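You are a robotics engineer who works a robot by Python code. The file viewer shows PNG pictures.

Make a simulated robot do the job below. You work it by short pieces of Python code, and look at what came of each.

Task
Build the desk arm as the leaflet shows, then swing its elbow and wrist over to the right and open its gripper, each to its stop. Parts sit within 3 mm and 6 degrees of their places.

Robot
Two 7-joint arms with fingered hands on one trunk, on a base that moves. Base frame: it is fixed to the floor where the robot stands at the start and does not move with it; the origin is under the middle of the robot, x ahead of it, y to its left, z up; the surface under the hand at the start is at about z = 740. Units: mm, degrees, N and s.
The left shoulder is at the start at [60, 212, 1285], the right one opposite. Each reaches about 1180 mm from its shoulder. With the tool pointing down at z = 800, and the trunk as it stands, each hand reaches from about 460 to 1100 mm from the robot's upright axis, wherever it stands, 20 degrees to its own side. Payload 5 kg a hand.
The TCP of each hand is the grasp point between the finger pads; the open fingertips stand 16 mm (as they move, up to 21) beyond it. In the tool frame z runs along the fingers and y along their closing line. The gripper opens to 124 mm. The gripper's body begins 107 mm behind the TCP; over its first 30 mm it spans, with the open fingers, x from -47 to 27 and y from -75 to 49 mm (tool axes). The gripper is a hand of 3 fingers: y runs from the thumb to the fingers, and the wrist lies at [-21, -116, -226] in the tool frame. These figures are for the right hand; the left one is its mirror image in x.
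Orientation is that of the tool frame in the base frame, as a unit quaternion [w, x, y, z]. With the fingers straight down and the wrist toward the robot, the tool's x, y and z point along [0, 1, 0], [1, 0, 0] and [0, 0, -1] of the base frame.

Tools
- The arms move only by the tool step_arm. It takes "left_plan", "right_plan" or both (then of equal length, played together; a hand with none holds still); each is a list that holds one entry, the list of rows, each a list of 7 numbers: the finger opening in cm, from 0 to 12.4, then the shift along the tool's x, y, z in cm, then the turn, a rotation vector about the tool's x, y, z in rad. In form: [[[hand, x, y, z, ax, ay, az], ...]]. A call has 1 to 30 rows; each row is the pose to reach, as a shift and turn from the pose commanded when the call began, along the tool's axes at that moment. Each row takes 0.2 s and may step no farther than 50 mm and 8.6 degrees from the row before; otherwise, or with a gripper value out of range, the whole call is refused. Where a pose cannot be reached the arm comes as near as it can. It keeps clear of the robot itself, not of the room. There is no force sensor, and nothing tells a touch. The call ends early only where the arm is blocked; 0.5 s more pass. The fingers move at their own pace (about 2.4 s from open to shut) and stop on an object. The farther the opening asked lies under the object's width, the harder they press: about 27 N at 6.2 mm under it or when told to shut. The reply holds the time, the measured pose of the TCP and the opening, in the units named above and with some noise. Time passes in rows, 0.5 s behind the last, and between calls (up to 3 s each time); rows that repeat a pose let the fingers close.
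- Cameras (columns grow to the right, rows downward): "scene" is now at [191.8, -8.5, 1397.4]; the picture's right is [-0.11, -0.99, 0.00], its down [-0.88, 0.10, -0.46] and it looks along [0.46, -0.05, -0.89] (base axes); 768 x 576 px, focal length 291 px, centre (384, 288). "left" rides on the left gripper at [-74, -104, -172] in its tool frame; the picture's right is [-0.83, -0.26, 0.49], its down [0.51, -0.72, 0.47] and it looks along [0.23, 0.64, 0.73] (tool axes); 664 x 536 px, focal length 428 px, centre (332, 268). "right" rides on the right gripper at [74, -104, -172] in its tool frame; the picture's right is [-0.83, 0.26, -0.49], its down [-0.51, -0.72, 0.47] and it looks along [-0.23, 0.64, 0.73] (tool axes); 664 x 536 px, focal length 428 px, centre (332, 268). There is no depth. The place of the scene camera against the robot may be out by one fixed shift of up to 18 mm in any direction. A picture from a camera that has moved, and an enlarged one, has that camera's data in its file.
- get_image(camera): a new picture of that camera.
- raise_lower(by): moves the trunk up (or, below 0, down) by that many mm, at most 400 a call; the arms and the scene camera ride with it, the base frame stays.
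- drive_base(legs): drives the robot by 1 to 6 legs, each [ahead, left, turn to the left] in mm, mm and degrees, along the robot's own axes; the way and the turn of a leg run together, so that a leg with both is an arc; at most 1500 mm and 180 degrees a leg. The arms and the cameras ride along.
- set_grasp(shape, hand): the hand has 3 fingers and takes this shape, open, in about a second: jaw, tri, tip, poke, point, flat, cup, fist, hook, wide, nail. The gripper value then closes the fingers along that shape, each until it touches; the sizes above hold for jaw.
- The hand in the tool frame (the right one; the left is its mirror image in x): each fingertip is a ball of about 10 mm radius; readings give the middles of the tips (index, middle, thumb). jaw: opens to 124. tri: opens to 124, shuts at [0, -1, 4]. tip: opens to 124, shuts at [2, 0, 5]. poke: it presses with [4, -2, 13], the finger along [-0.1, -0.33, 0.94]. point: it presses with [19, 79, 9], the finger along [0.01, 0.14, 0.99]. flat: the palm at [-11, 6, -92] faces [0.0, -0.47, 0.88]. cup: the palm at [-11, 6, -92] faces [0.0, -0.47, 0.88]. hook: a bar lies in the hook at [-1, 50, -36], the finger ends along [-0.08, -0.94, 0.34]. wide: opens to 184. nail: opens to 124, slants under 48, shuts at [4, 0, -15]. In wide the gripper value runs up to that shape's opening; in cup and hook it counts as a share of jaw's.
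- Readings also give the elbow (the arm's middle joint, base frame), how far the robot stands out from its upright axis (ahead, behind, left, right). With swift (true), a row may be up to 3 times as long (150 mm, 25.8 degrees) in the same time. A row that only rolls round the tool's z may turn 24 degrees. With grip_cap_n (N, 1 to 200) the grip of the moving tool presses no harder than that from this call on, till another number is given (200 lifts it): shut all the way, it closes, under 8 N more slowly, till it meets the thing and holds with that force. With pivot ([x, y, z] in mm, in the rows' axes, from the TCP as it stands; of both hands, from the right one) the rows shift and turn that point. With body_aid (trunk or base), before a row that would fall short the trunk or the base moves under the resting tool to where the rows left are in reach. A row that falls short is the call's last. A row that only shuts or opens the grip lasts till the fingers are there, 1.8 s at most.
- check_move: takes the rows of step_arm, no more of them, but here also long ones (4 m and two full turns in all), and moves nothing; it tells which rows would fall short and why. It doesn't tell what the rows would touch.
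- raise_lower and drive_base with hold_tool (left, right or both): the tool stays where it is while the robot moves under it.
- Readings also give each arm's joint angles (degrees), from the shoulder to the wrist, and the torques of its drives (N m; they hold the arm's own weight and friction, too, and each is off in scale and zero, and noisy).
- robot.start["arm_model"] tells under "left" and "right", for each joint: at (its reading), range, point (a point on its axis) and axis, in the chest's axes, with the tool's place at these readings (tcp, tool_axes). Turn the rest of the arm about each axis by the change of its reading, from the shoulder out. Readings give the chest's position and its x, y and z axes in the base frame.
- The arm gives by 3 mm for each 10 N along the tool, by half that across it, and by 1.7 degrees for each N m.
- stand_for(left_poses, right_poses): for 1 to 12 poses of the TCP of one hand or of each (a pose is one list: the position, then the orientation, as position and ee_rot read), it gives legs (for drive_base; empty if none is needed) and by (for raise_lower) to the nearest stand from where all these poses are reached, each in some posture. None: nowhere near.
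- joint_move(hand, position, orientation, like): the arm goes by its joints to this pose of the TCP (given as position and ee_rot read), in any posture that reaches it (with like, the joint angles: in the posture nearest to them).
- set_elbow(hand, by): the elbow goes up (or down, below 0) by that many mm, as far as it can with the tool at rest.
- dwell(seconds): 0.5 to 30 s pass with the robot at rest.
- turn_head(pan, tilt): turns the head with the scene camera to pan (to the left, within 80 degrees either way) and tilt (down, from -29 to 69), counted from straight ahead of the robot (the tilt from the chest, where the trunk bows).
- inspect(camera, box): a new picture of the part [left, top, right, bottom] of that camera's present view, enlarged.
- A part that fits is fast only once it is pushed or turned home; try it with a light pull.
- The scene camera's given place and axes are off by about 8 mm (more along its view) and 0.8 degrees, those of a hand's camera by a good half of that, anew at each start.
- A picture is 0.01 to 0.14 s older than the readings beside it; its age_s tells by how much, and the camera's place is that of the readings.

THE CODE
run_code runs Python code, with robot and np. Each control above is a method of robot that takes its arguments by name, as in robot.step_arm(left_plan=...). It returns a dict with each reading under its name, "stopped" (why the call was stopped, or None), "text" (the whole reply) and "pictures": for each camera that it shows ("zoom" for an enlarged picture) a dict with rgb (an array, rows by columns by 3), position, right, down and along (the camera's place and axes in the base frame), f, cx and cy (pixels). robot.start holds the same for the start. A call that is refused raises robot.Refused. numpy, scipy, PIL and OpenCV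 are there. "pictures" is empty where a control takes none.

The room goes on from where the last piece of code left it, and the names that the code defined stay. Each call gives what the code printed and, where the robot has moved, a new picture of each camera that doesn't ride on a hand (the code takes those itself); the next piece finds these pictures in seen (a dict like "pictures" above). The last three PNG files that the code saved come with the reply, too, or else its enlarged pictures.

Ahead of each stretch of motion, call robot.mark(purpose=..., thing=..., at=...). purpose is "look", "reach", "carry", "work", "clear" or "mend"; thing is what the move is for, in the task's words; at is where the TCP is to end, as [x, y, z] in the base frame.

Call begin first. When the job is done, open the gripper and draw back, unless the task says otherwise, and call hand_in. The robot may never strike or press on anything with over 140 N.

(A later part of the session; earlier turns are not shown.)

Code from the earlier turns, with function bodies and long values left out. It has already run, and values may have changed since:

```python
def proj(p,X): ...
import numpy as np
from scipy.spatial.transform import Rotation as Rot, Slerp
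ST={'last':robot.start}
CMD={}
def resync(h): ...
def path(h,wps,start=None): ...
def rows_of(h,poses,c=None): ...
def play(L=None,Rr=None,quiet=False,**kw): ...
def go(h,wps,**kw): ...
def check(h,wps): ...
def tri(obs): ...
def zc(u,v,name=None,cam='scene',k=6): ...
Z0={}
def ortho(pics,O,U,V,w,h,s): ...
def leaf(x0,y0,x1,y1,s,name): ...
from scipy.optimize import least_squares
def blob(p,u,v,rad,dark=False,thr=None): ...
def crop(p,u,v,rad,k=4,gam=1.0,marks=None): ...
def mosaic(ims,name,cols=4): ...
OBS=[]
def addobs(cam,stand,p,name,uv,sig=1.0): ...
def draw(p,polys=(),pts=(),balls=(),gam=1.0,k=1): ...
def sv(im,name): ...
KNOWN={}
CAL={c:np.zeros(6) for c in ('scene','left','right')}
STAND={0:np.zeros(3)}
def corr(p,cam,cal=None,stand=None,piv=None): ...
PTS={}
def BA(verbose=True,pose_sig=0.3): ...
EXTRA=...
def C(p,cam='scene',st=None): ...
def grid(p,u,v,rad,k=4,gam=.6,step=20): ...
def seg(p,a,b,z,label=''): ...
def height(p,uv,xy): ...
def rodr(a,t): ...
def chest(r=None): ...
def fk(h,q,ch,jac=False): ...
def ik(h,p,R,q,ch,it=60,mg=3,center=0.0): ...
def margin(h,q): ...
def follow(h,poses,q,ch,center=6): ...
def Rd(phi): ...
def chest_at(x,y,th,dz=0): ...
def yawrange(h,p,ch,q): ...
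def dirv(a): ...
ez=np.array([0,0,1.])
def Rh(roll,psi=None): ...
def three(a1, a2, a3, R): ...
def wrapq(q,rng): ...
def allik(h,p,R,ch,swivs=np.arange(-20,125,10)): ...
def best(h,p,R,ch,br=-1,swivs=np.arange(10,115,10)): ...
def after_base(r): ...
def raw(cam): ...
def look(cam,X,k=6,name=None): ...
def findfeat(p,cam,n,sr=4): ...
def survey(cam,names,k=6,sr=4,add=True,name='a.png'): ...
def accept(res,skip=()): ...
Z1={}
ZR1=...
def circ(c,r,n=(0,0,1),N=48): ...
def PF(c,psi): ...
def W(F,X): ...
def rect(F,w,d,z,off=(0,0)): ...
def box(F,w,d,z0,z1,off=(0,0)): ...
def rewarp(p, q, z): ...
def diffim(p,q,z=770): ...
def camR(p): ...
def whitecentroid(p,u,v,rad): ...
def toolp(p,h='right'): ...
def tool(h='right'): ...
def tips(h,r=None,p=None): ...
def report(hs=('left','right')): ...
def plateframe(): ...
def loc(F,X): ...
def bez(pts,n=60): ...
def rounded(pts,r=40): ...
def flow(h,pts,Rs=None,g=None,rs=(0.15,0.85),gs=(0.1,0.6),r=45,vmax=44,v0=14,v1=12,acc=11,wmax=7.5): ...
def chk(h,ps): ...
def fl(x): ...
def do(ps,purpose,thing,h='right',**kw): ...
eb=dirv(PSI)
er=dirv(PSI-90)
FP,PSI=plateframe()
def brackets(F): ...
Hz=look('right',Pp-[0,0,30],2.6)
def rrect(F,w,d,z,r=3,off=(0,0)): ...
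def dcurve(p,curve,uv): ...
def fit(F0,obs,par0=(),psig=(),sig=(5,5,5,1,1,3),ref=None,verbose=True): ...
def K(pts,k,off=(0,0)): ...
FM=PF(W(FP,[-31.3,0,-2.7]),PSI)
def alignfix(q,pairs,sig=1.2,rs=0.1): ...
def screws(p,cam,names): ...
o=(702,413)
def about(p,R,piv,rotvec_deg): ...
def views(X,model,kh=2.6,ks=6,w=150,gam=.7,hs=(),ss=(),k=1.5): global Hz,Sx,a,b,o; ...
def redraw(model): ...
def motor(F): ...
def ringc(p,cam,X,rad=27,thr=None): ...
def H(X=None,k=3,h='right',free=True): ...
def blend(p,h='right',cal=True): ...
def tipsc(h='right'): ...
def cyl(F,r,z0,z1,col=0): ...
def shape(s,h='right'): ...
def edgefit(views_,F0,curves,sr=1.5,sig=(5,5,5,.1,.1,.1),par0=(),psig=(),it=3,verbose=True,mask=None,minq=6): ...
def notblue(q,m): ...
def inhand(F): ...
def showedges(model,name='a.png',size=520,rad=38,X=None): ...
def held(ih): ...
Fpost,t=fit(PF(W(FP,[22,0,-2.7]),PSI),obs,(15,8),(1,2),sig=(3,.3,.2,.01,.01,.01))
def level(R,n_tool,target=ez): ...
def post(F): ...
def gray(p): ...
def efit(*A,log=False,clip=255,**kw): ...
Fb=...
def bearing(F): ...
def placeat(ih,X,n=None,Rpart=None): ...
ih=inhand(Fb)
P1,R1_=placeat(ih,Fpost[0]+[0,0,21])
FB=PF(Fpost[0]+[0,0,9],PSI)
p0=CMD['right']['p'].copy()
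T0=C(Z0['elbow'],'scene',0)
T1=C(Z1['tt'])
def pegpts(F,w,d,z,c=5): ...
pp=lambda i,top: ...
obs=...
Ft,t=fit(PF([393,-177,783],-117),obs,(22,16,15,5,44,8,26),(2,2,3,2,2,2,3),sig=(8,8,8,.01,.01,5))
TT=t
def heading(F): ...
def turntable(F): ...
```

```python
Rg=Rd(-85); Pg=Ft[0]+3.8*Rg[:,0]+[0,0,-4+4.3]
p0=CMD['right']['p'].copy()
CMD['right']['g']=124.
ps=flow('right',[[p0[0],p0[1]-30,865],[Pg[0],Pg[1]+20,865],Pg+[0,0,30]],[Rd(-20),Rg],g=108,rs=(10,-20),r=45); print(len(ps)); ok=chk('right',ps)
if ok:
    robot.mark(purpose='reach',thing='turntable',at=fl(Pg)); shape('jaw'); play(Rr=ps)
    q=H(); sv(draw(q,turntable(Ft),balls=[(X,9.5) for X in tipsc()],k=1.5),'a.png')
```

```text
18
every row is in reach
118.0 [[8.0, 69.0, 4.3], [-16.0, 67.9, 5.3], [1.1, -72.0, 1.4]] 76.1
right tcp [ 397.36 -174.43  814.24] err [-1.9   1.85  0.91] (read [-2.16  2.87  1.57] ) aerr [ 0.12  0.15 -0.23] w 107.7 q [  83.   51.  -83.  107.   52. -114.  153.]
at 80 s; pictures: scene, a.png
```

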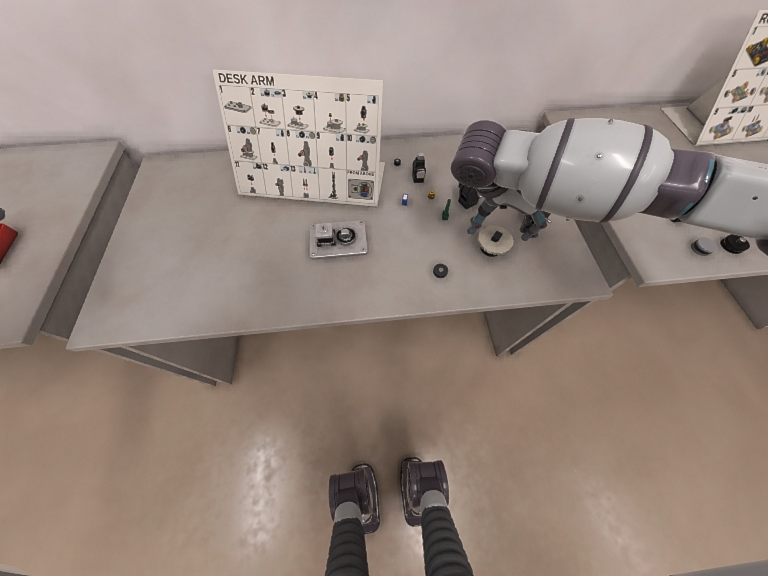

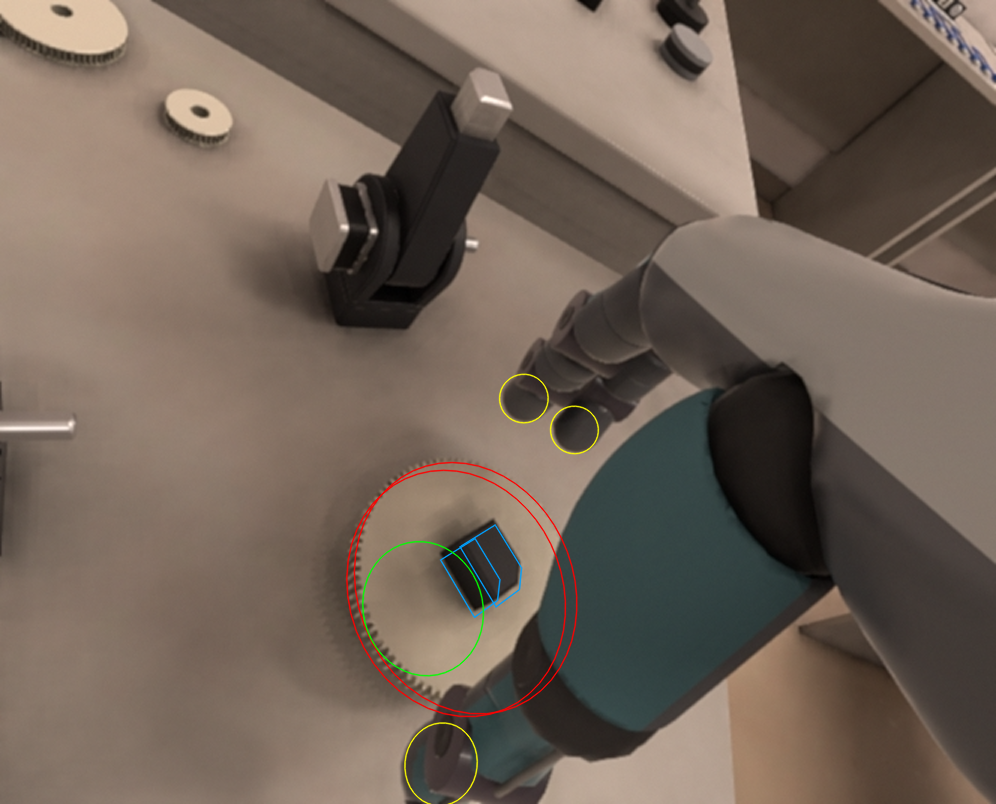

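```python
ZR5={'el':H([489,-297,810],2.5),'elpeg':H([489,-297,860],6),'tt':H(Ft[0],3)}
res=survey('right',['gL','gS'],k=4,sr=5,name='c.png'); accept(res)
Pg2=Pg+[1.2,-1.6,-0.6]
do(path('right',[dict(p=Pg2+[0,0,8],v=12),dict(p=Pg2,v=8)]),'reach','turntable')
q=H(); sv(draw(q,turntable(Ft),balls=[(X,9.5) for X in tipsc()],k=1.5),'a.png'); Sx=C(look('scene',Ft[0])); sv(draw(Sx,turntable(Ft),balls=[(X,9.5) for X in tips('right')],k=1.5),'b.png')
```

```text
0 right gS [329.57 267.41] 0.69 [-2.43 -0.53]
every row is in reach
right tcp [ 399.96 -176.4   783.71] err [-0.5   1.47  0.99] (read [ 0.64  0.97 -0.53] ) aerr [-0.01  0.17 -0.24] w 107.7 q [  81.   50.  -83.  104.   50. -111.  153.]
at 81 s; pictures: scene, c.png, a.png, b.png
```

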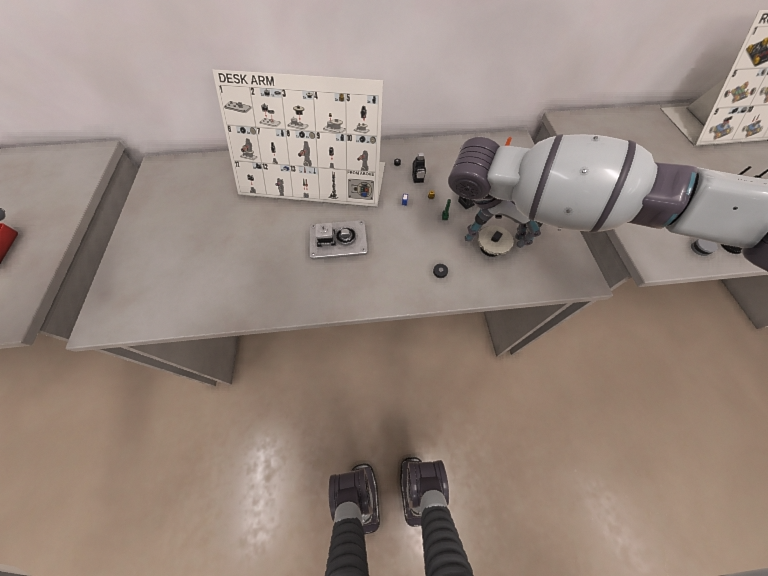

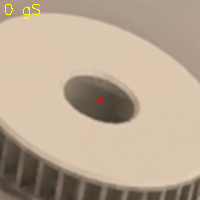

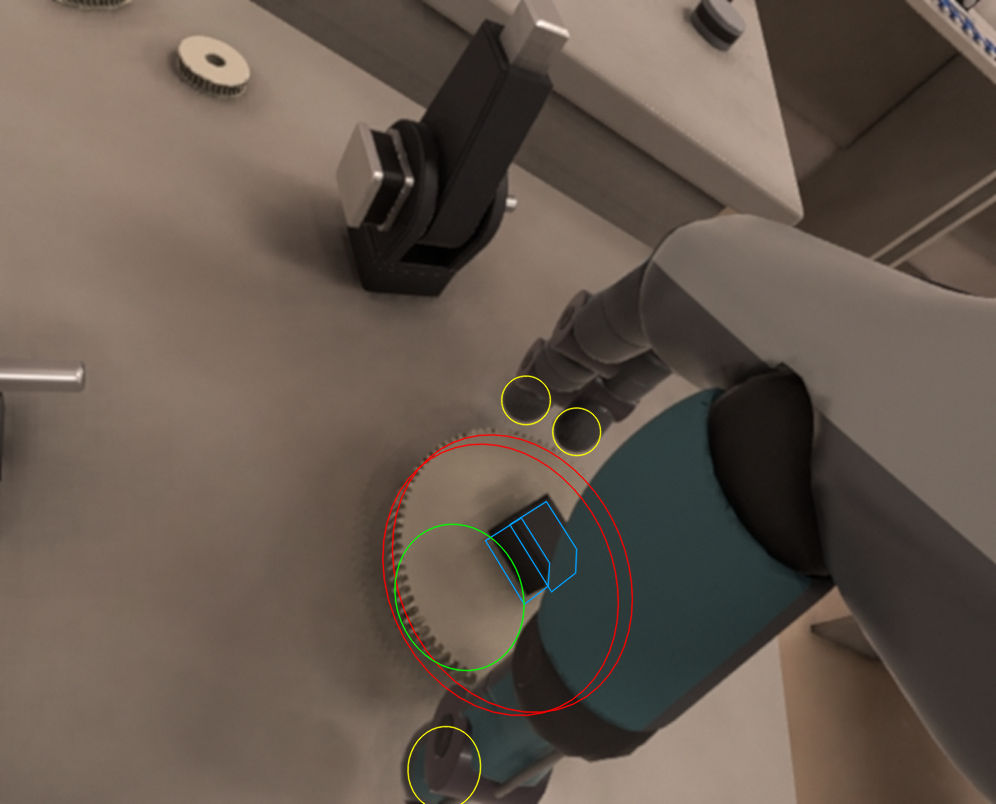

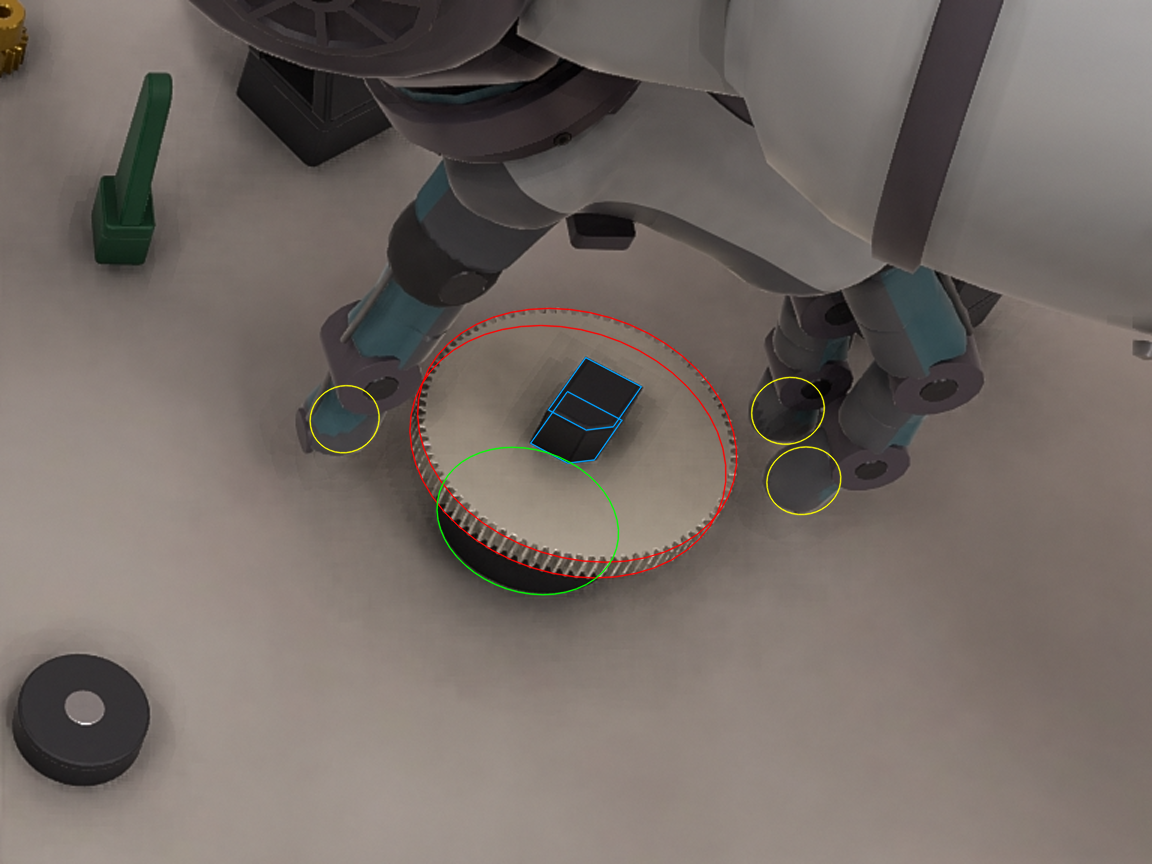

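```python
robot.mark(purpose='reach',thing='turntable',at=fl(Pg2+[0,0,1.3]))
go('right',[dict(p=Pg2+[-.5,0.5,1.3],g=96,n=1),dict(g=90,n=1),dict(g=84,n=1),dict(g=76,n=2)]); print(ST['last']['right_fingertips'])
Sx=C(look('scene',Ft[0])); sv(draw(Sx,turntable(Ft),balls=[(X,9.5) for X in tips('right')],k=1.5),'b.png'); qh=H(Ft[0],2.3); sv(draw(qh,turntable(Ft),k=1.5),'a.png')
```

```text
right tcp [ 399.56 -175.54  783.73] err [-0.4   1.83 -0.29] (read [0.74 0.77 0.87] ) aerr [ 0.06  0.14 -0.2 ] w 78.4 q [  81.   50.  -83.  105.   50. -112.  153.]
[[8.4, 49.3, 4.8], [-15.9, 51.1, 5.4], [0.0, -49.7, 4.1]]
at 84 s; pictures: scene, b.png, a.png
```

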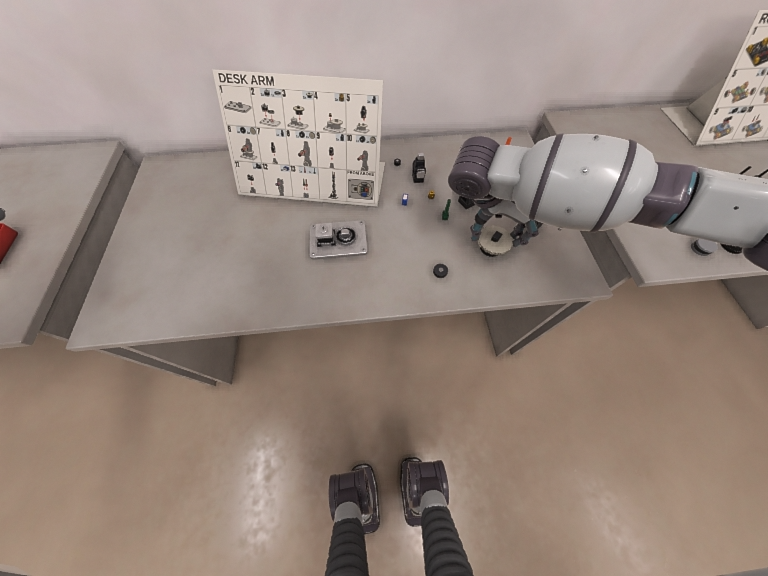

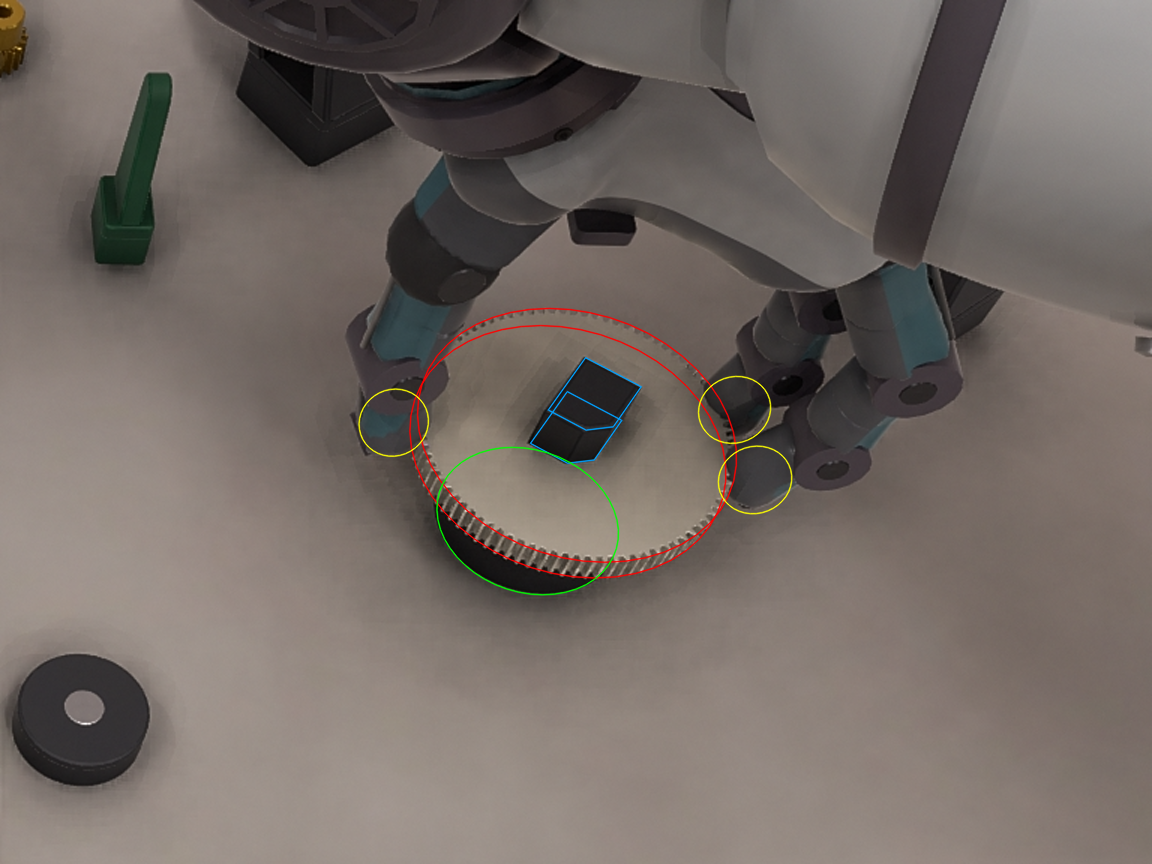

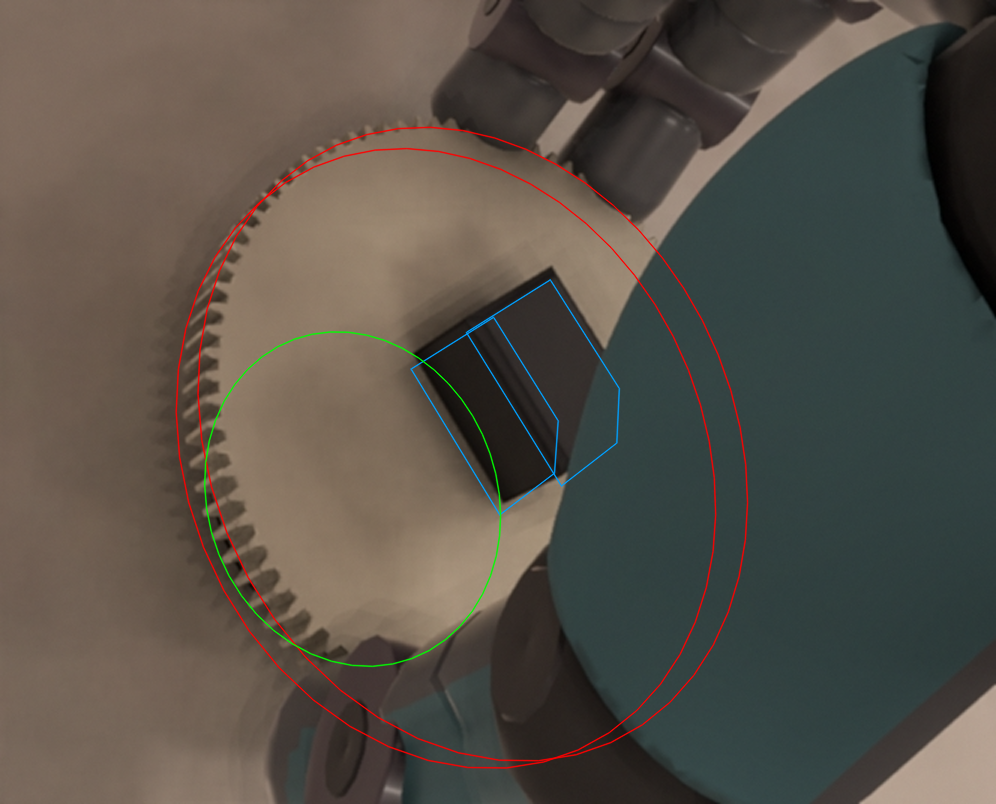

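```python
go('right',[dict(g=68,n=1)],quiet=True)
Fh=(Ft[0]+[0,0,0.3],Ft[1]); ih=inhand(Fh); p0=CMD['right']['p'].copy()
Rpart=PF([0,0,0],PSI)[1]; Pp,Rp=placeat(ih,Fpost[0]+[0,0,27+42+6],Rpart=Rpart)
ps=flow('right',[p0+[0,0,75],Pp+[0,-20,45],Pp],[Rd(-20),Rp],rs=(30,-35),r=45,v0=8,v1=8,acc=8); print(len(ps))
do(ps,'carry','turntable'); print(ST['last']['right_fingertips'])
def turntable(F): return cyl(F,TT[4],-TT[5],0)+[(pegpts(F,TT[0],TT[1],z,TT[3]),2) for z in (0,TT[2])]+cyl(F,TT[6],-42,-42,3)[:1]
Fh=held(ih); views(Fh[0]-[0,0,20],turntable(Fh)+brackets(FP),kh=1.6,w=165,ss=['sFL','sFR'],k=1.8)
```

```text
22
every row is in reach
right tcp [377.78 218.79 823.33] err [-0.65  1.25 -2.23] (read [ 0.97  2.37 -2.16] ) aerr [-0.12  0.01 -0.14] w 74.8 q [  98.   32. -100.  104.   42.  -51.   56.]
[[8.0, 47.9, 5.0], [-15.0, 49.7, 4.7], [0.8, -50.3, 3.0]]
cam shift [-0.    0.01 -0.    0.    0.   -0.  ] res [ 0.   -0.04 -0.    0.05]
at 89 s; pictures: scene, a.png, b.png
```

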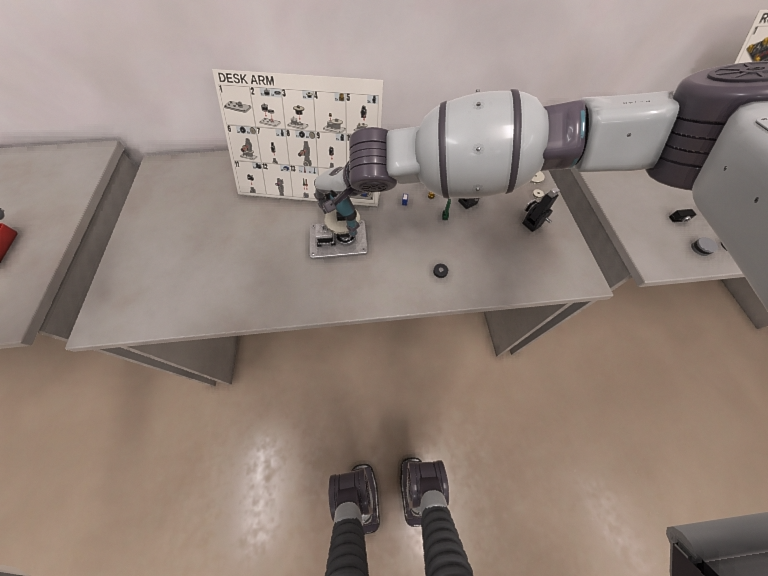

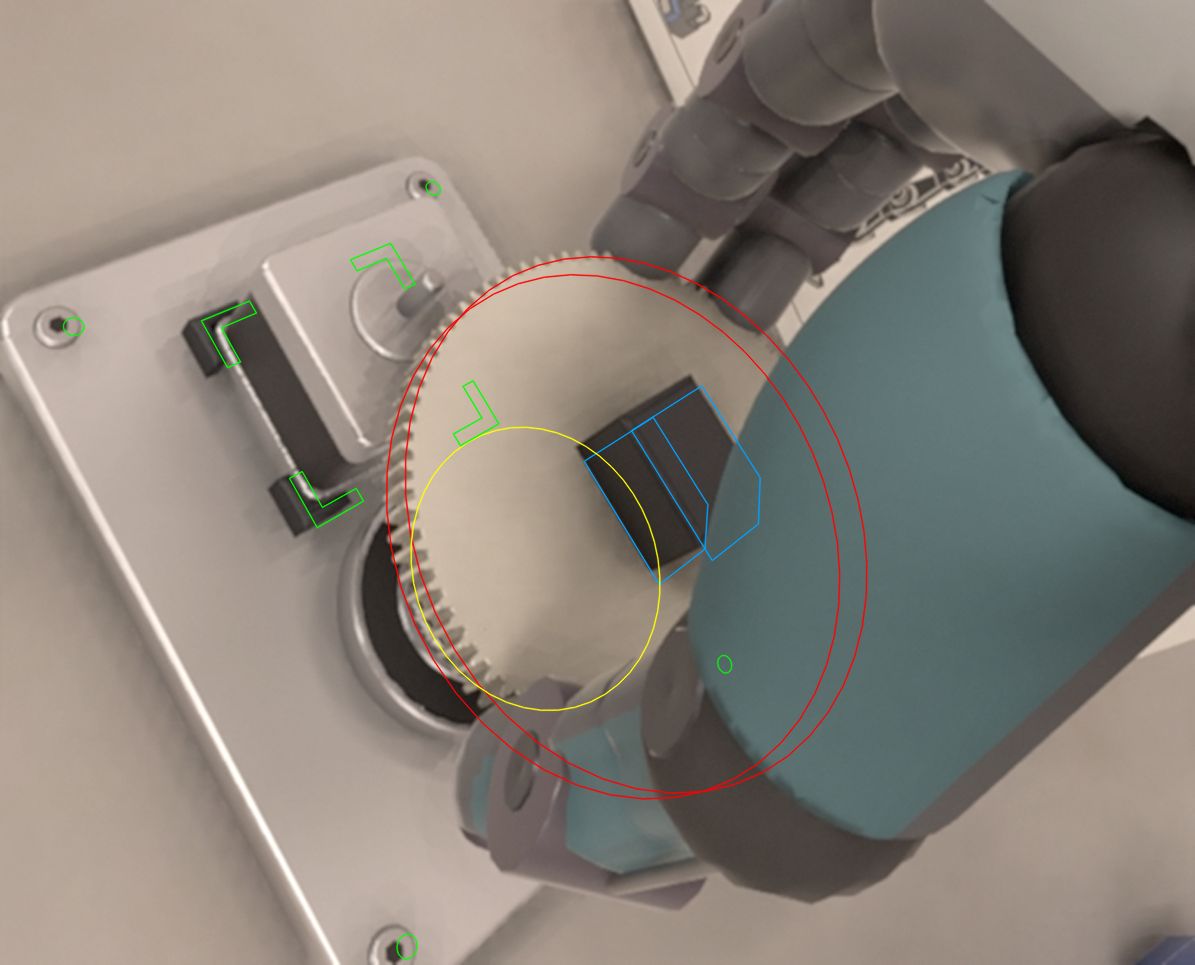

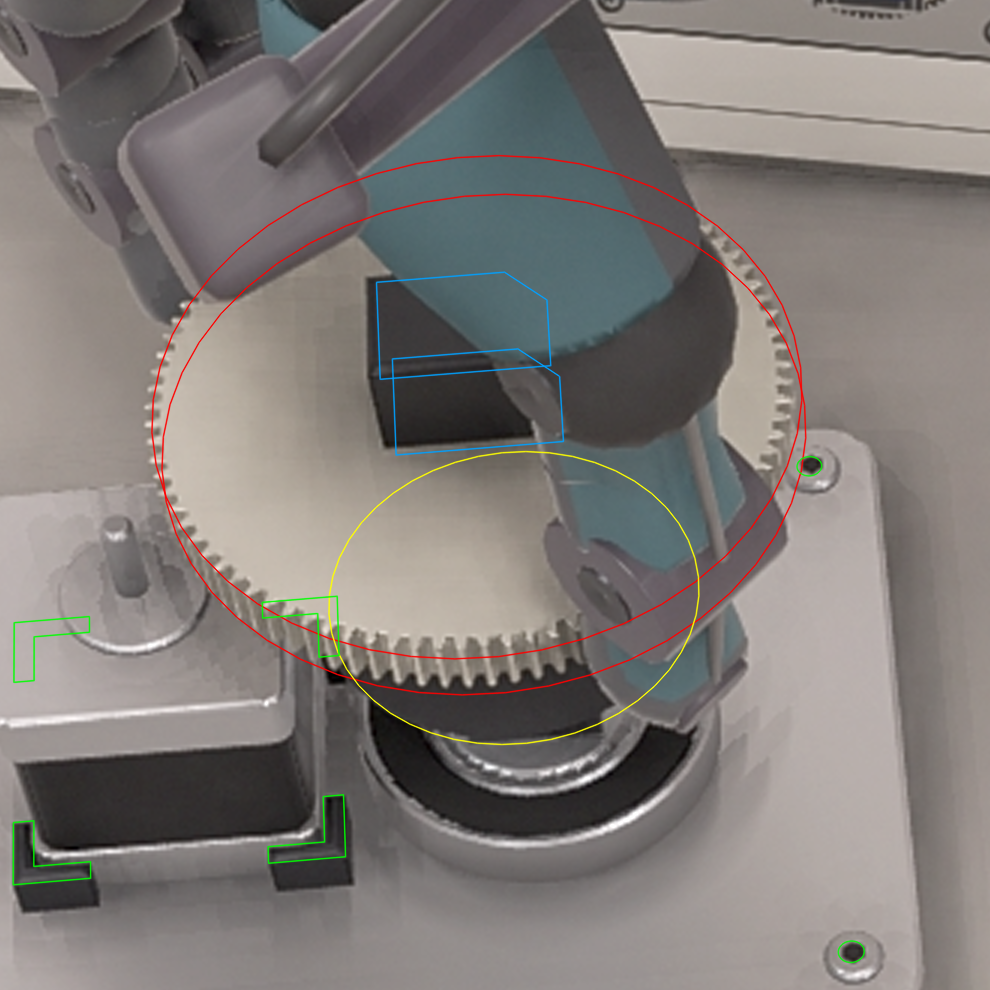

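```python
def BA2(verbose=False):
    names=sorted({o['name'] for o in OBS}); cams=list(CAL); stands=sorted({o['stand'] for o in OBS}); ref=ST['stand']
    gk=lambda o:(o['cam'],)+tuple(np.round(o['p']['position']/3).astype(int))
    groups=[]
    for o in OBS:
        o['g']=None
        if o['cam']!='scene':
            for i,(c,p,bl) in enumerate(groups):
                if c==o['cam'] and np.linalg.norm(p-o['p']['position'])<.8: o['g']=i
            if o['g'] is None: o['g']=len(groups); groups.append((o['cam'],o['p']['position'],o.get('bl',0)))
    for n in names:
        if n not in PTS:
            ob=[o for o in OBS if o['name']==n]; PTS[n]=tri([(C(o['p'],o['cam']),*o['uv']) for o in ob])[0]
    ci=np.array([cams.index(o['cam']) for o in OBS]); si=np.array([stands.index(o['stand']) for o in OBS]); ni=np.array([names.index(o['name']) for o in OBS]); gi=np.array([len(groups) if o['g'] is None else o['g'] for o in OBS])
    P0=np.array([o['p']['position'] for o in OBS]); RC=np.array([camR(o['p']) for o in OBS]); f=np.array([o['p']['f'] for o in OBS]); nuv=np.array([o['uv']-[o['p']['cx'],o['p']['cy']] for o in OBS]); sg=np.array([o['sig'] for o in OBS])
    nc,ns,ng=len(cams),len(stands),len(groups)
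    x0=np.concatenate([CAL[c] for c in cams]+[STAND[s] for s in stands]+[np.zeros(6*ng)]+[PTS[n] for n in names])
    def un(x): k=6*nc; k2=k+3*ns; k3=k2+6*ng; return x[:k].reshape(-1,6),x[k:k2].reshape(-1,3),np.vstack([x[k2:k3].reshape(-1,6),np.zeros(6)]),x[k3:].reshape(-1,3)
    def res(x):
        cal,st,gr,P=un(x); pos=P0+np.einsum('nij,nj->ni',RC,cal[ci,:3])+gr[gi,:3]
        R=Rot.from_rotvec(np.radians(gr[gi,3:])).as_matrix()@RC@Rot.from_rotvec(np.radians(cal[ci,3:])).as_matrix()
        Q=Rot.from_euler('z',st[si,2:3],degrees=True).as_matrix(); c0=np.array([500,0,0.]); pos=c0+np.einsum('nij,nj->ni',Q,pos-c0)+np.c_[st[si,:2],np.zeros(len(si))]; R=Q@R
        d=np.einsum('nji,nj->ni',R,P[ni]-pos); e=(d[:,:2]/d[:,2:]*f[:,None]-nuv)/np.hypot(sg,.12*f/d[:,2])[:,None]
        r=[e.ravel()]+[cal[i]/(np.array([10,10,12,.6,.6,.6]) if c=='scene' else np.array([3,3,4,.4,.4,.4])) for i,c in enumerate(cams)]
        r+=[st[i]/(np.array([.01,.01,.001]) if s==ref else np.array([1.5,1.5,.15])) for i,s in enumerate(stands)]
        r+=[gr[i]/(np.array([.6,.6,.6,.12,.12,.12]) if g[2] else np.array([.9,.9,.9,.13,.13,.13])) for i,g in enumerate(groups)]
        Pd=dict(zip(names,P)); r+=[(Pd[n]-KNOWN[n][0])/1.2 if n in KNOWN else (Pd[n]-[500,0,760])/2000 for n in names]
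        return np.concatenate(r+[np.atleast_1d(fn(Pd)) for fn in EXTRA])
    s=least_squares(res,x0,loss='soft_l1',f_scale=2,x_scale='jac'); cal,st,gr,P=un(s.x); sd=un(np.sqrt(np.diag(np.linalg.inv(s.jac.T@s.jac))))
    CAL.update(dict(zip(cams,cal))); STAND.update(dict(zip(stands,st))); PTS.update(dict(zip(names,P)))
    for i,c in enumerate(cams): print(c,cal[i],'+-',sd[0][i])
    print(STAND,'rms',np.sqrt(np.mean(s.fun[:2*len(OBS)]**2)))
    if verbose:
        for g,v in zip(groups,gr): print(g[0],g[1].round(),v)
        for n in names:
            if n not in KNOWN: print(n,PTS[n])
    for i,o in enumerate(OBS):
        if np.abs(s.fun[2*i:2*i+2]).max()>2.5: print('  out',i,o['cam'],o['name'],s.fun[2*i:2*i+2])
def acceptb(res,skip=()):
    for i,o in enumerate(res):
        if i not in skip: addobs(o[0],o[1],blend(o[2],o[0],cal=False),*o[3:]); OBS[-1]['bl']=1
for n in ('gL','gS','gM'): pass
res=survey('right',['sBL','sFL','sFR'],k=4,sr=5,name='c.png'); acceptb(res)
BA2(True); FP0=FP; FP,PSI=plateframe(); print(FP[0],FP0[0],PSI)
```

```text
0 right sBL [319.95 265.1 ] 0.7 [-12.15  -3.02]
1 right sFL [313.74 266.36] 0.86 [-18.51  -1.48]
scene [-6.63  6.24 10.82  0.38 -0.02  0.2 ] +- [1.64 1.46 0.99 0.1  0.1  0.08]
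left [-1.17 -0.66  4.46  0.3  -0.28 -0.17] +- [2.21 1.61 3.78 0.31 0.33 0.35]
right [ 0.27 -3.03  2.45  0.07  0.01  0.04] +- [0.87 0.93 1.05 0.14 0.13 0.11]
{0: array([-0.89, -0.4 , -0.01]), 1: array([0., 0., 0.])} rms 0.27344437281345046
right [ 495. -166. 1213.] [ 0.07  0.08 -0.03 -0.02 -0.01 -0.03]
left [ 554.  143. 1162.] [ 0.2   0.1  -0.07  0.   -0.04  0.01]
right [ 241.  -37. 1211.] [-0.34 -0.22  0.7  -0.   -0.01 -0.04]
right [ 529. -127. 1123.] [ 0.39  0.22  0.45 -0.02 -0.1   0.1 ]
right [ 532. -122.  947.] [ 0.17  0.16 -0.21  0.    0.02  0.05]
right [ 487. -211.  947.] [-0.23  0.87 -0.24  0.04  0.05  0.01]
right [253. 321. 971.] [-0.37 -0.36  0.1  -0.03  0.02 -0.01]
right [463. -65. 986.] [ 0.12 -0.08  0.16 -0.02 -0.02  0.01]
right [254. 192. 997.] [ 0.35 -0.26 -0.38 -0.08  0.01 -0.08]
blue [532.79  65.49 763.17]
capL [305.37 -45.33 753.3 ]
capM [ 751.21 -134.93  754.18]
capS [693.67 103.34 754.82]
frameTR [636.19 152.48 979.32]
gL [ 680.8  -325.64  749.58]
gM [ 756.49 -297.75  749.7 ]
gS [ 607.29 -325.48  749.43]
leafTR [ 652.31  142.5  1005.76]
m1tip [ 593.97 -239.75  795.62]
m2tip [ 612.7  -174.33  796.21]
pinion [563.08 -10.6  760.32]
sBL [405.5  308.57 752.85]
sBR [434.43 179.83 752.84]
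sFL [315.58 288.32 752.85]
sFR [344.55 159.63 752.86]
shAx [ 524.3  -142.47  794.78]
[375.01 234.09 752.85] [375.99 235.04 752.39] 12.677663051651464
at 89 s; pictures: c.png
```

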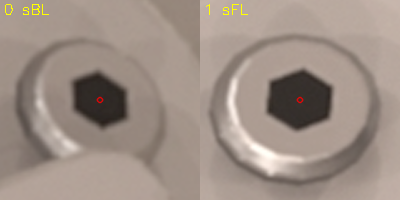

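```python
def setframes():
    global FP,PSI,eb,er,Fpost,FM,FB
    FP,PSI=plateframe(); eb=dirv(PSI); er=dirv(PSI-90); Fpost=PF(W(FP,[21.9,0,-2.6]),PSI); FM=PF(W(FP,[-31.3,0,-2.6]),PSI); FB=PF(Fpost[0]+[0,0,9],PSI)
setframes()
a=alignfix(blend(Hz),[(PTS[n],np.array(uv)/1.8) for n,uv in dict(sFL=(58.5,324.5),sBL=(425,185),sFR=(393.5,951)).items()],.8,.15); b=alignfix(C(Sx),screws(Sx,'scene',['sFL','sFR','sBR']),.3,.03)
TT=np.array([22.5,16.8,15,5.5,44.7,7.7,26.5])
pg=lambda i,z:(lambda F,t:pegpts(F,TT[0],TT[1],z,TT[3])[i]); cc=lambda r,z:(lambda F,t:circ(W(F,[0,0,z]),r,F[1][:,2],96))
obs=[(a,pg(0,0),K([(577,447)],1.8)),(a,pg(1,0),K([(652,572)],1.8)),(a,pg(4,14.5),K([(691,376)],1.8)),(a,lambda F,t:pegpts(F,TT[0],TT[1],14.5,TT[3]),K([(728,432),(660,485)],1.8)),
(a,cc(44.7,0),K([(570,251),(520,266),(470,298)],1.8)),(a,cc(44.7,-7.7),K([(388,500),(398,580),(430,650),(470,700)],1.8)),
(b,pg(0,0),K([(385,446)],3,o)),(b,lambda F,t:pegpts(F,TT[0],TT[1],0,TT[3]),K([(520,437)],3,o)),(b,pg(4,14.5),K([(365,278)],3,o)),
(b,cc(44.7,0),K([(145,425),(793,395),(450,651),(760,275)],3,o)),(b,cc(44.7,-7.7),K([(470,688),(380,678),(560,672)],3,o)),(b,lambda F,t:circ(W(F,[0,0,-42]),t[0],F[1][:,2],96),K([(500,739),(430,730),(560,735)],3,o))]
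Fh,t=fit(held(ih),obs,(26.5,),(.5,),sig=(5,5,5,3,3,3),ref=Fpost); print('hub bottom',loc(Fpost,W(Fh,[0,0,-42])))
redraw(turntable(Fh)+brackets(FP))
```

```text
cam shift [ 0.57 -0.14 -0.73 -0.09  0.02 -0.06] res [ 0.03 -0.05 -0.04  0.08  0.01 -0.01]
cam shift [ 0.03 -0.02 -0.01 -0.   -0.    0.  ] res [ 0.05 -0.    0.02  0.03 -0.07 -0.03]
pos [383.3  214.68 822.9 ] loc [-1.15  3.82 72.65] rot [ 0.43 -0.72 -1.29] par [27.88] sd [0.15 0.36 0.53 0.58 0.69 1.08 0.47]
res mm [ 0.13  0.32 -0.55 -0.6  -0.16  0.41  0.66  0.05 -0.08 -0.64 -0.77 -1.15 -0.08  0.15  0.02  0.63 -0.16  0.22  1.    0.12  0.32  0.19  0.1  -0.24  0.37 -0.13
  0.03 -0.11  0.02  0.5 ]
hub bottom [-0.62  4.13 30.65]
at 89 s; pictures: a.png, b.png
```

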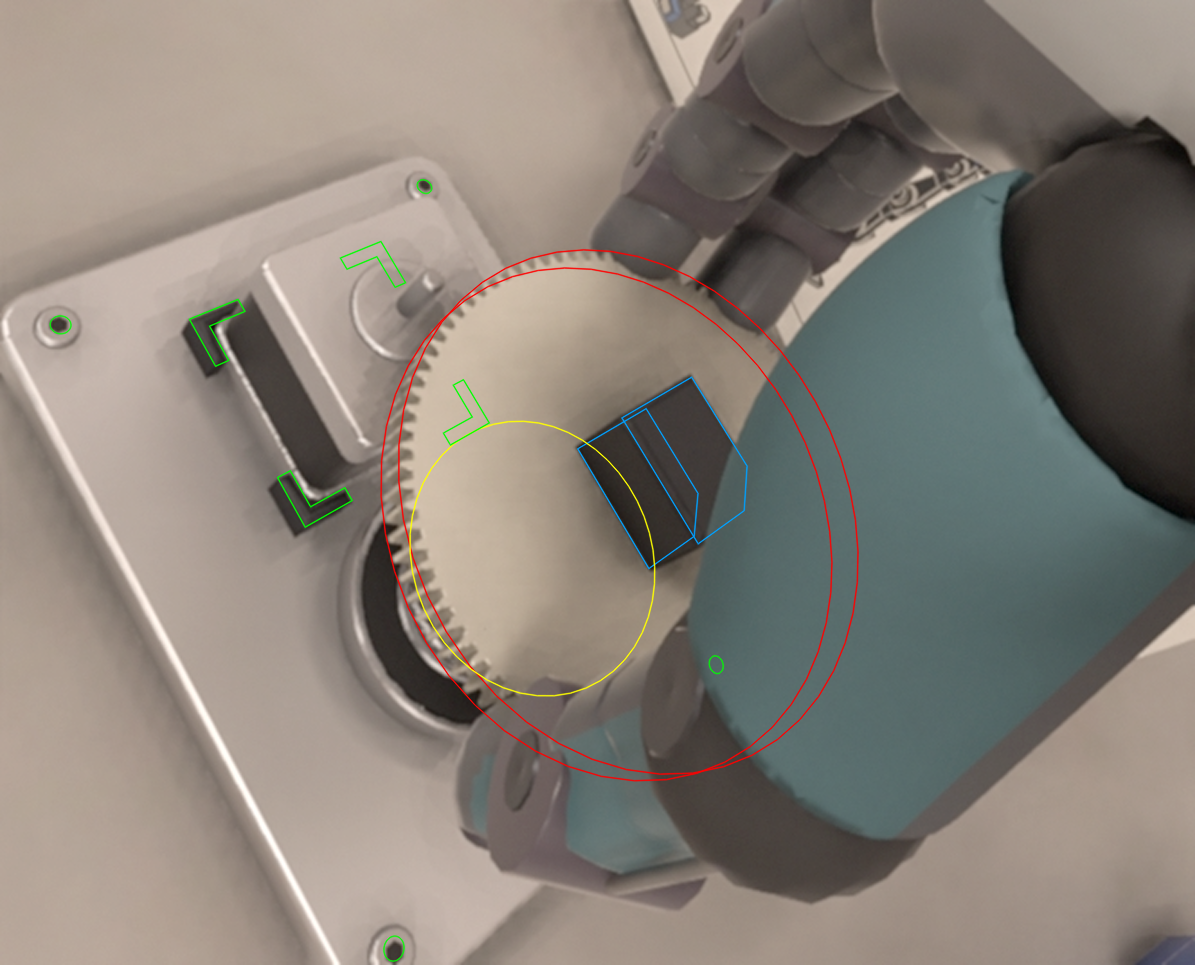

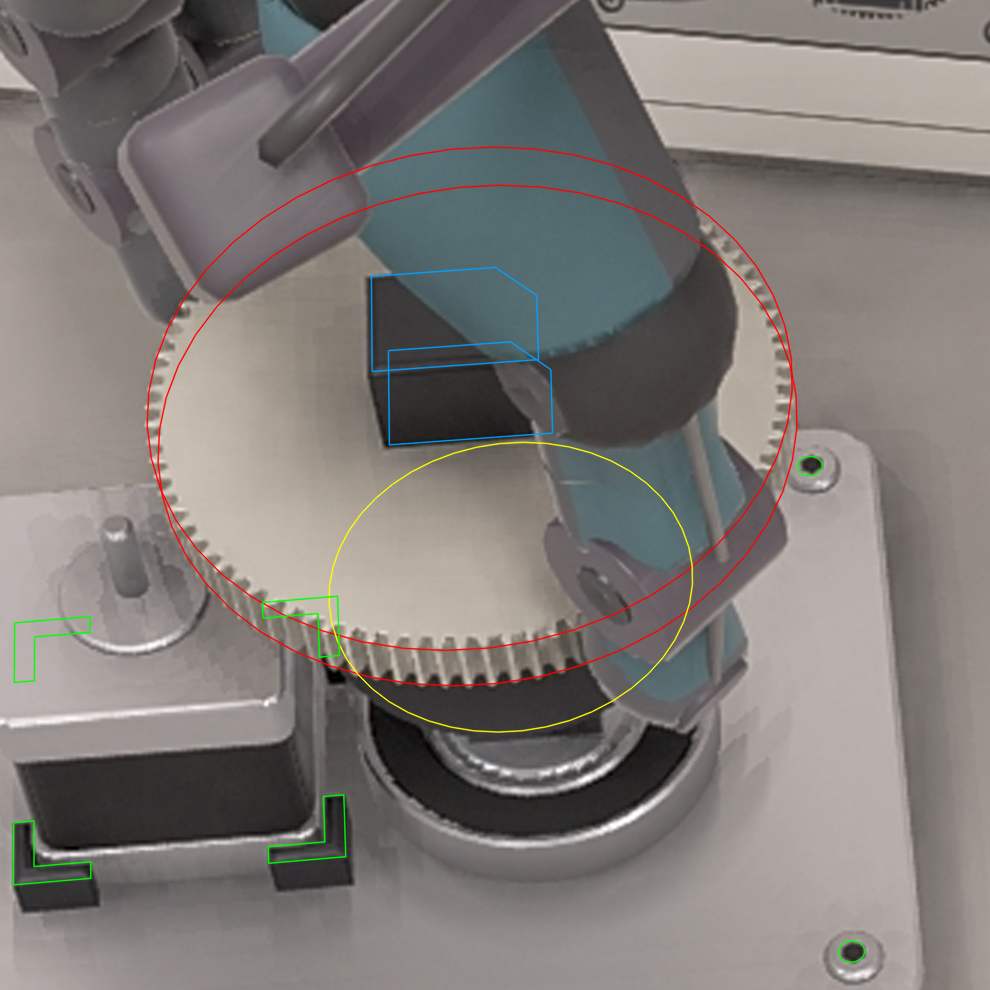

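```python
T0=C(Z0['elbow'],'scene',0); T1=C(Z1['tt']); ob0=[]
for q,tp,bt in [(T0,{0:(219,358),4:(266,376),1:(201,413),2:(231,426),3:(251,418)},{1:(192,428),2:(223,441)}),(T1,{0:(275.5,266),4:(313,285.5),1:(251,302),2:(276,314),3:(293.5,312.5)},{1:(239,323),2:(264,336.5),3:(282,334)})]:
    ob0+=[(q,pp(i,1),[uv]) for i,uv in tp.items()]+[(q,pp(i,0),[uv]) for i,uv in bt.items()]
ob0+=[(T0,lambda F,t:circ(F[0],t[4],N=96),[(215,297),(347,425),(100.5,395),(229,528),(300,331),(140,322)]),(T1,lambda F,t:circ(F[0],t[4],N=96),[(257,233),(377,333),(163,310),(280,403),(345,274)]),
(T1,lambda F,t:circ(W(F,[0,0,-t[5]]),t[4],N=96),[(277,413),(228,402)]),(T1,lambda F,t:circ([F[0][0],F[0][1],740],t[6],N=96),[(245,423),(190,392),(280,415.5)])]
Ft2,t=fit(Ft,ob0,(22,16,15,5,44,8,26),(2,2,3,2,2,2,3),sig=(8,8,8,.01,.01,5)); TT=t.copy(); HT=Ft2[0][2]-740; print(HT)
obs=[(a,pg(0,0),K([(577,447)],1.8)),(a,pg(1,0),K([(652,572)],1.8)),(a,pg(4,TT[2]),K([(691,376)],1.8)),(a,lambda F,t:pegpts(F,TT[0],TT[1],TT[2],TT[3]),K([(728,432),(660,485)],1.8)),
(a,cc(TT[4],0),K([(570,250),(520,265),(470,297)],1.8)),(a,cc(TT[4],-TT[5]),K([(386,500),(394,580),(425,650),(466,700)],1.8)),
(b,pg(0,0),K([(385,446)],3,o)),(b,lambda F,t:pegpts(F,TT[0],TT[1],0,TT[3]),K([(520,437)],3,o)),(b,pg(4,TT[2]),K([(365,278)],3,o)),
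(b,cc(TT[4],0),K([(145,425),(793,395),(450,651),(760,275)],3,o)),(b,cc(TT[4],-TT[5]),K([(470,688),(380,678),(560,672)],3,o))]
Fh,t=fit(Fh,obs,sig=(5,5,5,1,1,2),ref=Fpost); print('hub bottom',loc(Fpost,W(Fh,[0,0,-HT])))
print('expected z', CMD['right']['p'][2]-1.0+(Ft2[0][2]-784.2)-Fpost[0][2])
```

```text
pos [ 395.87 -177.74  782.02] loc [406.36 -70.03  29.17] rot [   0.     -0.   -132.65] par [22.94 17.18 15.29  5.54 44.78  7.73 26.84] sd [0.22 0.08 0.35 0.01 0.01 0.36 0.2  0.17 0.26 0.16 0.16 0.41 0.32]
res mm [ 0.23  0.08 -0.17 -0.06 -0.2   0.13  0.37 -0.12  0.21 -0.01  0.06  0.01 -0.01 -0.33  0.01  0.09 -0.17  0.03 -0.18 -0.41 -0.04  0.24  0.24 -0.08 -0.08  0.17
 -0.19  0.05 -0.29  0.21  0.13 -0.4   0.36 -0.33 -0.37 -0.37  0.22  0.28  0.35  0.29 -1.58 -0.01  0.    0.02 -1.51  0.43]
42.017869153280344
pos [382.7  214.5  823.51] loc [-1.1   3.2  73.26] rot [ 0.36 -0.73 -0.62] par [] sd [0.12 0.36 0.5  0.48 0.54 0.94]
res mm [-0.3   0.47 -0.48 -0.06  0.1  -0.14  0.05  0.29  0.   -0.62 -0.86 -1.19  0.14  0.41  0.03  0.48  0.18  0.07  0.5  -0.43  0.17  0.06 -0.05 -0.33  0.19 -0.32
 -0.14]
hub bottom [-0.57  3.46 31.25]
expected z 72.12713642978508
at 89 s; pictures: none, as the robot has not moved
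```

```python
Fh=(Fh[0]+eb*.3-ez*.4,Fh[1]); ih=inhand(Fh); Rpart=PF([0,0,0],PSI)[1]
P1,R1_=placeat(ih,Fpost[0]+[0,0,HT+29.5],Rpart=Rpart)
do(path('right',[dict(p=P1,R=R1_,n=2),dict(p=P1-[0,0,10],v=2.5)]),'carry','turntable'); print(ST['last']['right_fingertips'])
def hv(X,model,kh=1.6,hs=('sFL','sBL'),ss=('sFL','sFR'),w=165,k=1.6,ks=6,gam=.7):
    global Hz,Sx,a,b,o
    Hz=look('right',X,kh); Sx=look('scene',X,ks); a=blend(Hz); b=C(Sx)
    if hs:
        prs=[]
        for n in hs:
            p=look('right',PTS[n],3); f=findfeat(p,'right',n,4)
            if f is not None and .4<f[1]<1.15: prs.append((PTS[n],(f[0]-[p['cx'],p['cy']])*a['f']/p['f']+[a['cx'],a['cy']]))
            else: print('miss',n)
        if prs: a=alignfix(a,prs,1.0,.15)
    if ss:
        prs=[]
        for n in ss:
            p=look('scene',PTS[n],6); f=findfeat(p,'scene',n,2)
            if f is not None and .4<f[1]<1.1: prs.append((PTS[n],(f[0]-[p['cx'],p['cy']])*b['f']/p['f']+[b['cx'],b['cy']]))
            else: print('miss',n)
        if prs: b=alignfix(b,prs,.3,.03)
    u,v=(proj(b,np.array(X,float))*3).astype(int); o=(max(u-3*w,0),max(v-3*w,0)); ST['view']=(w,gam,k); redraw(model)
Fh=held(ih); hv(Fh[0]-[0,0,20],turntable(Fh)+brackets(FP))
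```

```text
every row is in reach
right tcp [374.9  217.07 813.01] err [-0.35  1.46 -1.28] (read [ 1.35  0.89 -0.59] ) aerr [-0.23  0.14 -0.01] w 76.1 q [  97.   32. -100.  104.   41.  -49.   55.]
[[8.0, 47.9, 5.0], [-15.0, 49.7, 4.7], [-0.4, -49.9, 4.1]]
cam shift [-0.71 -0.05 -0.03 -0.01  0.1  -0.12] res [-0.04 -0.06  0.03  0.07]
cam shift [-0.01 -0.04  0.02 -0.    0.   -0.  ] res [-0.04 -0.01  0.05  0.01]
at 91 s; pictures: scene, a.png, b.png
```

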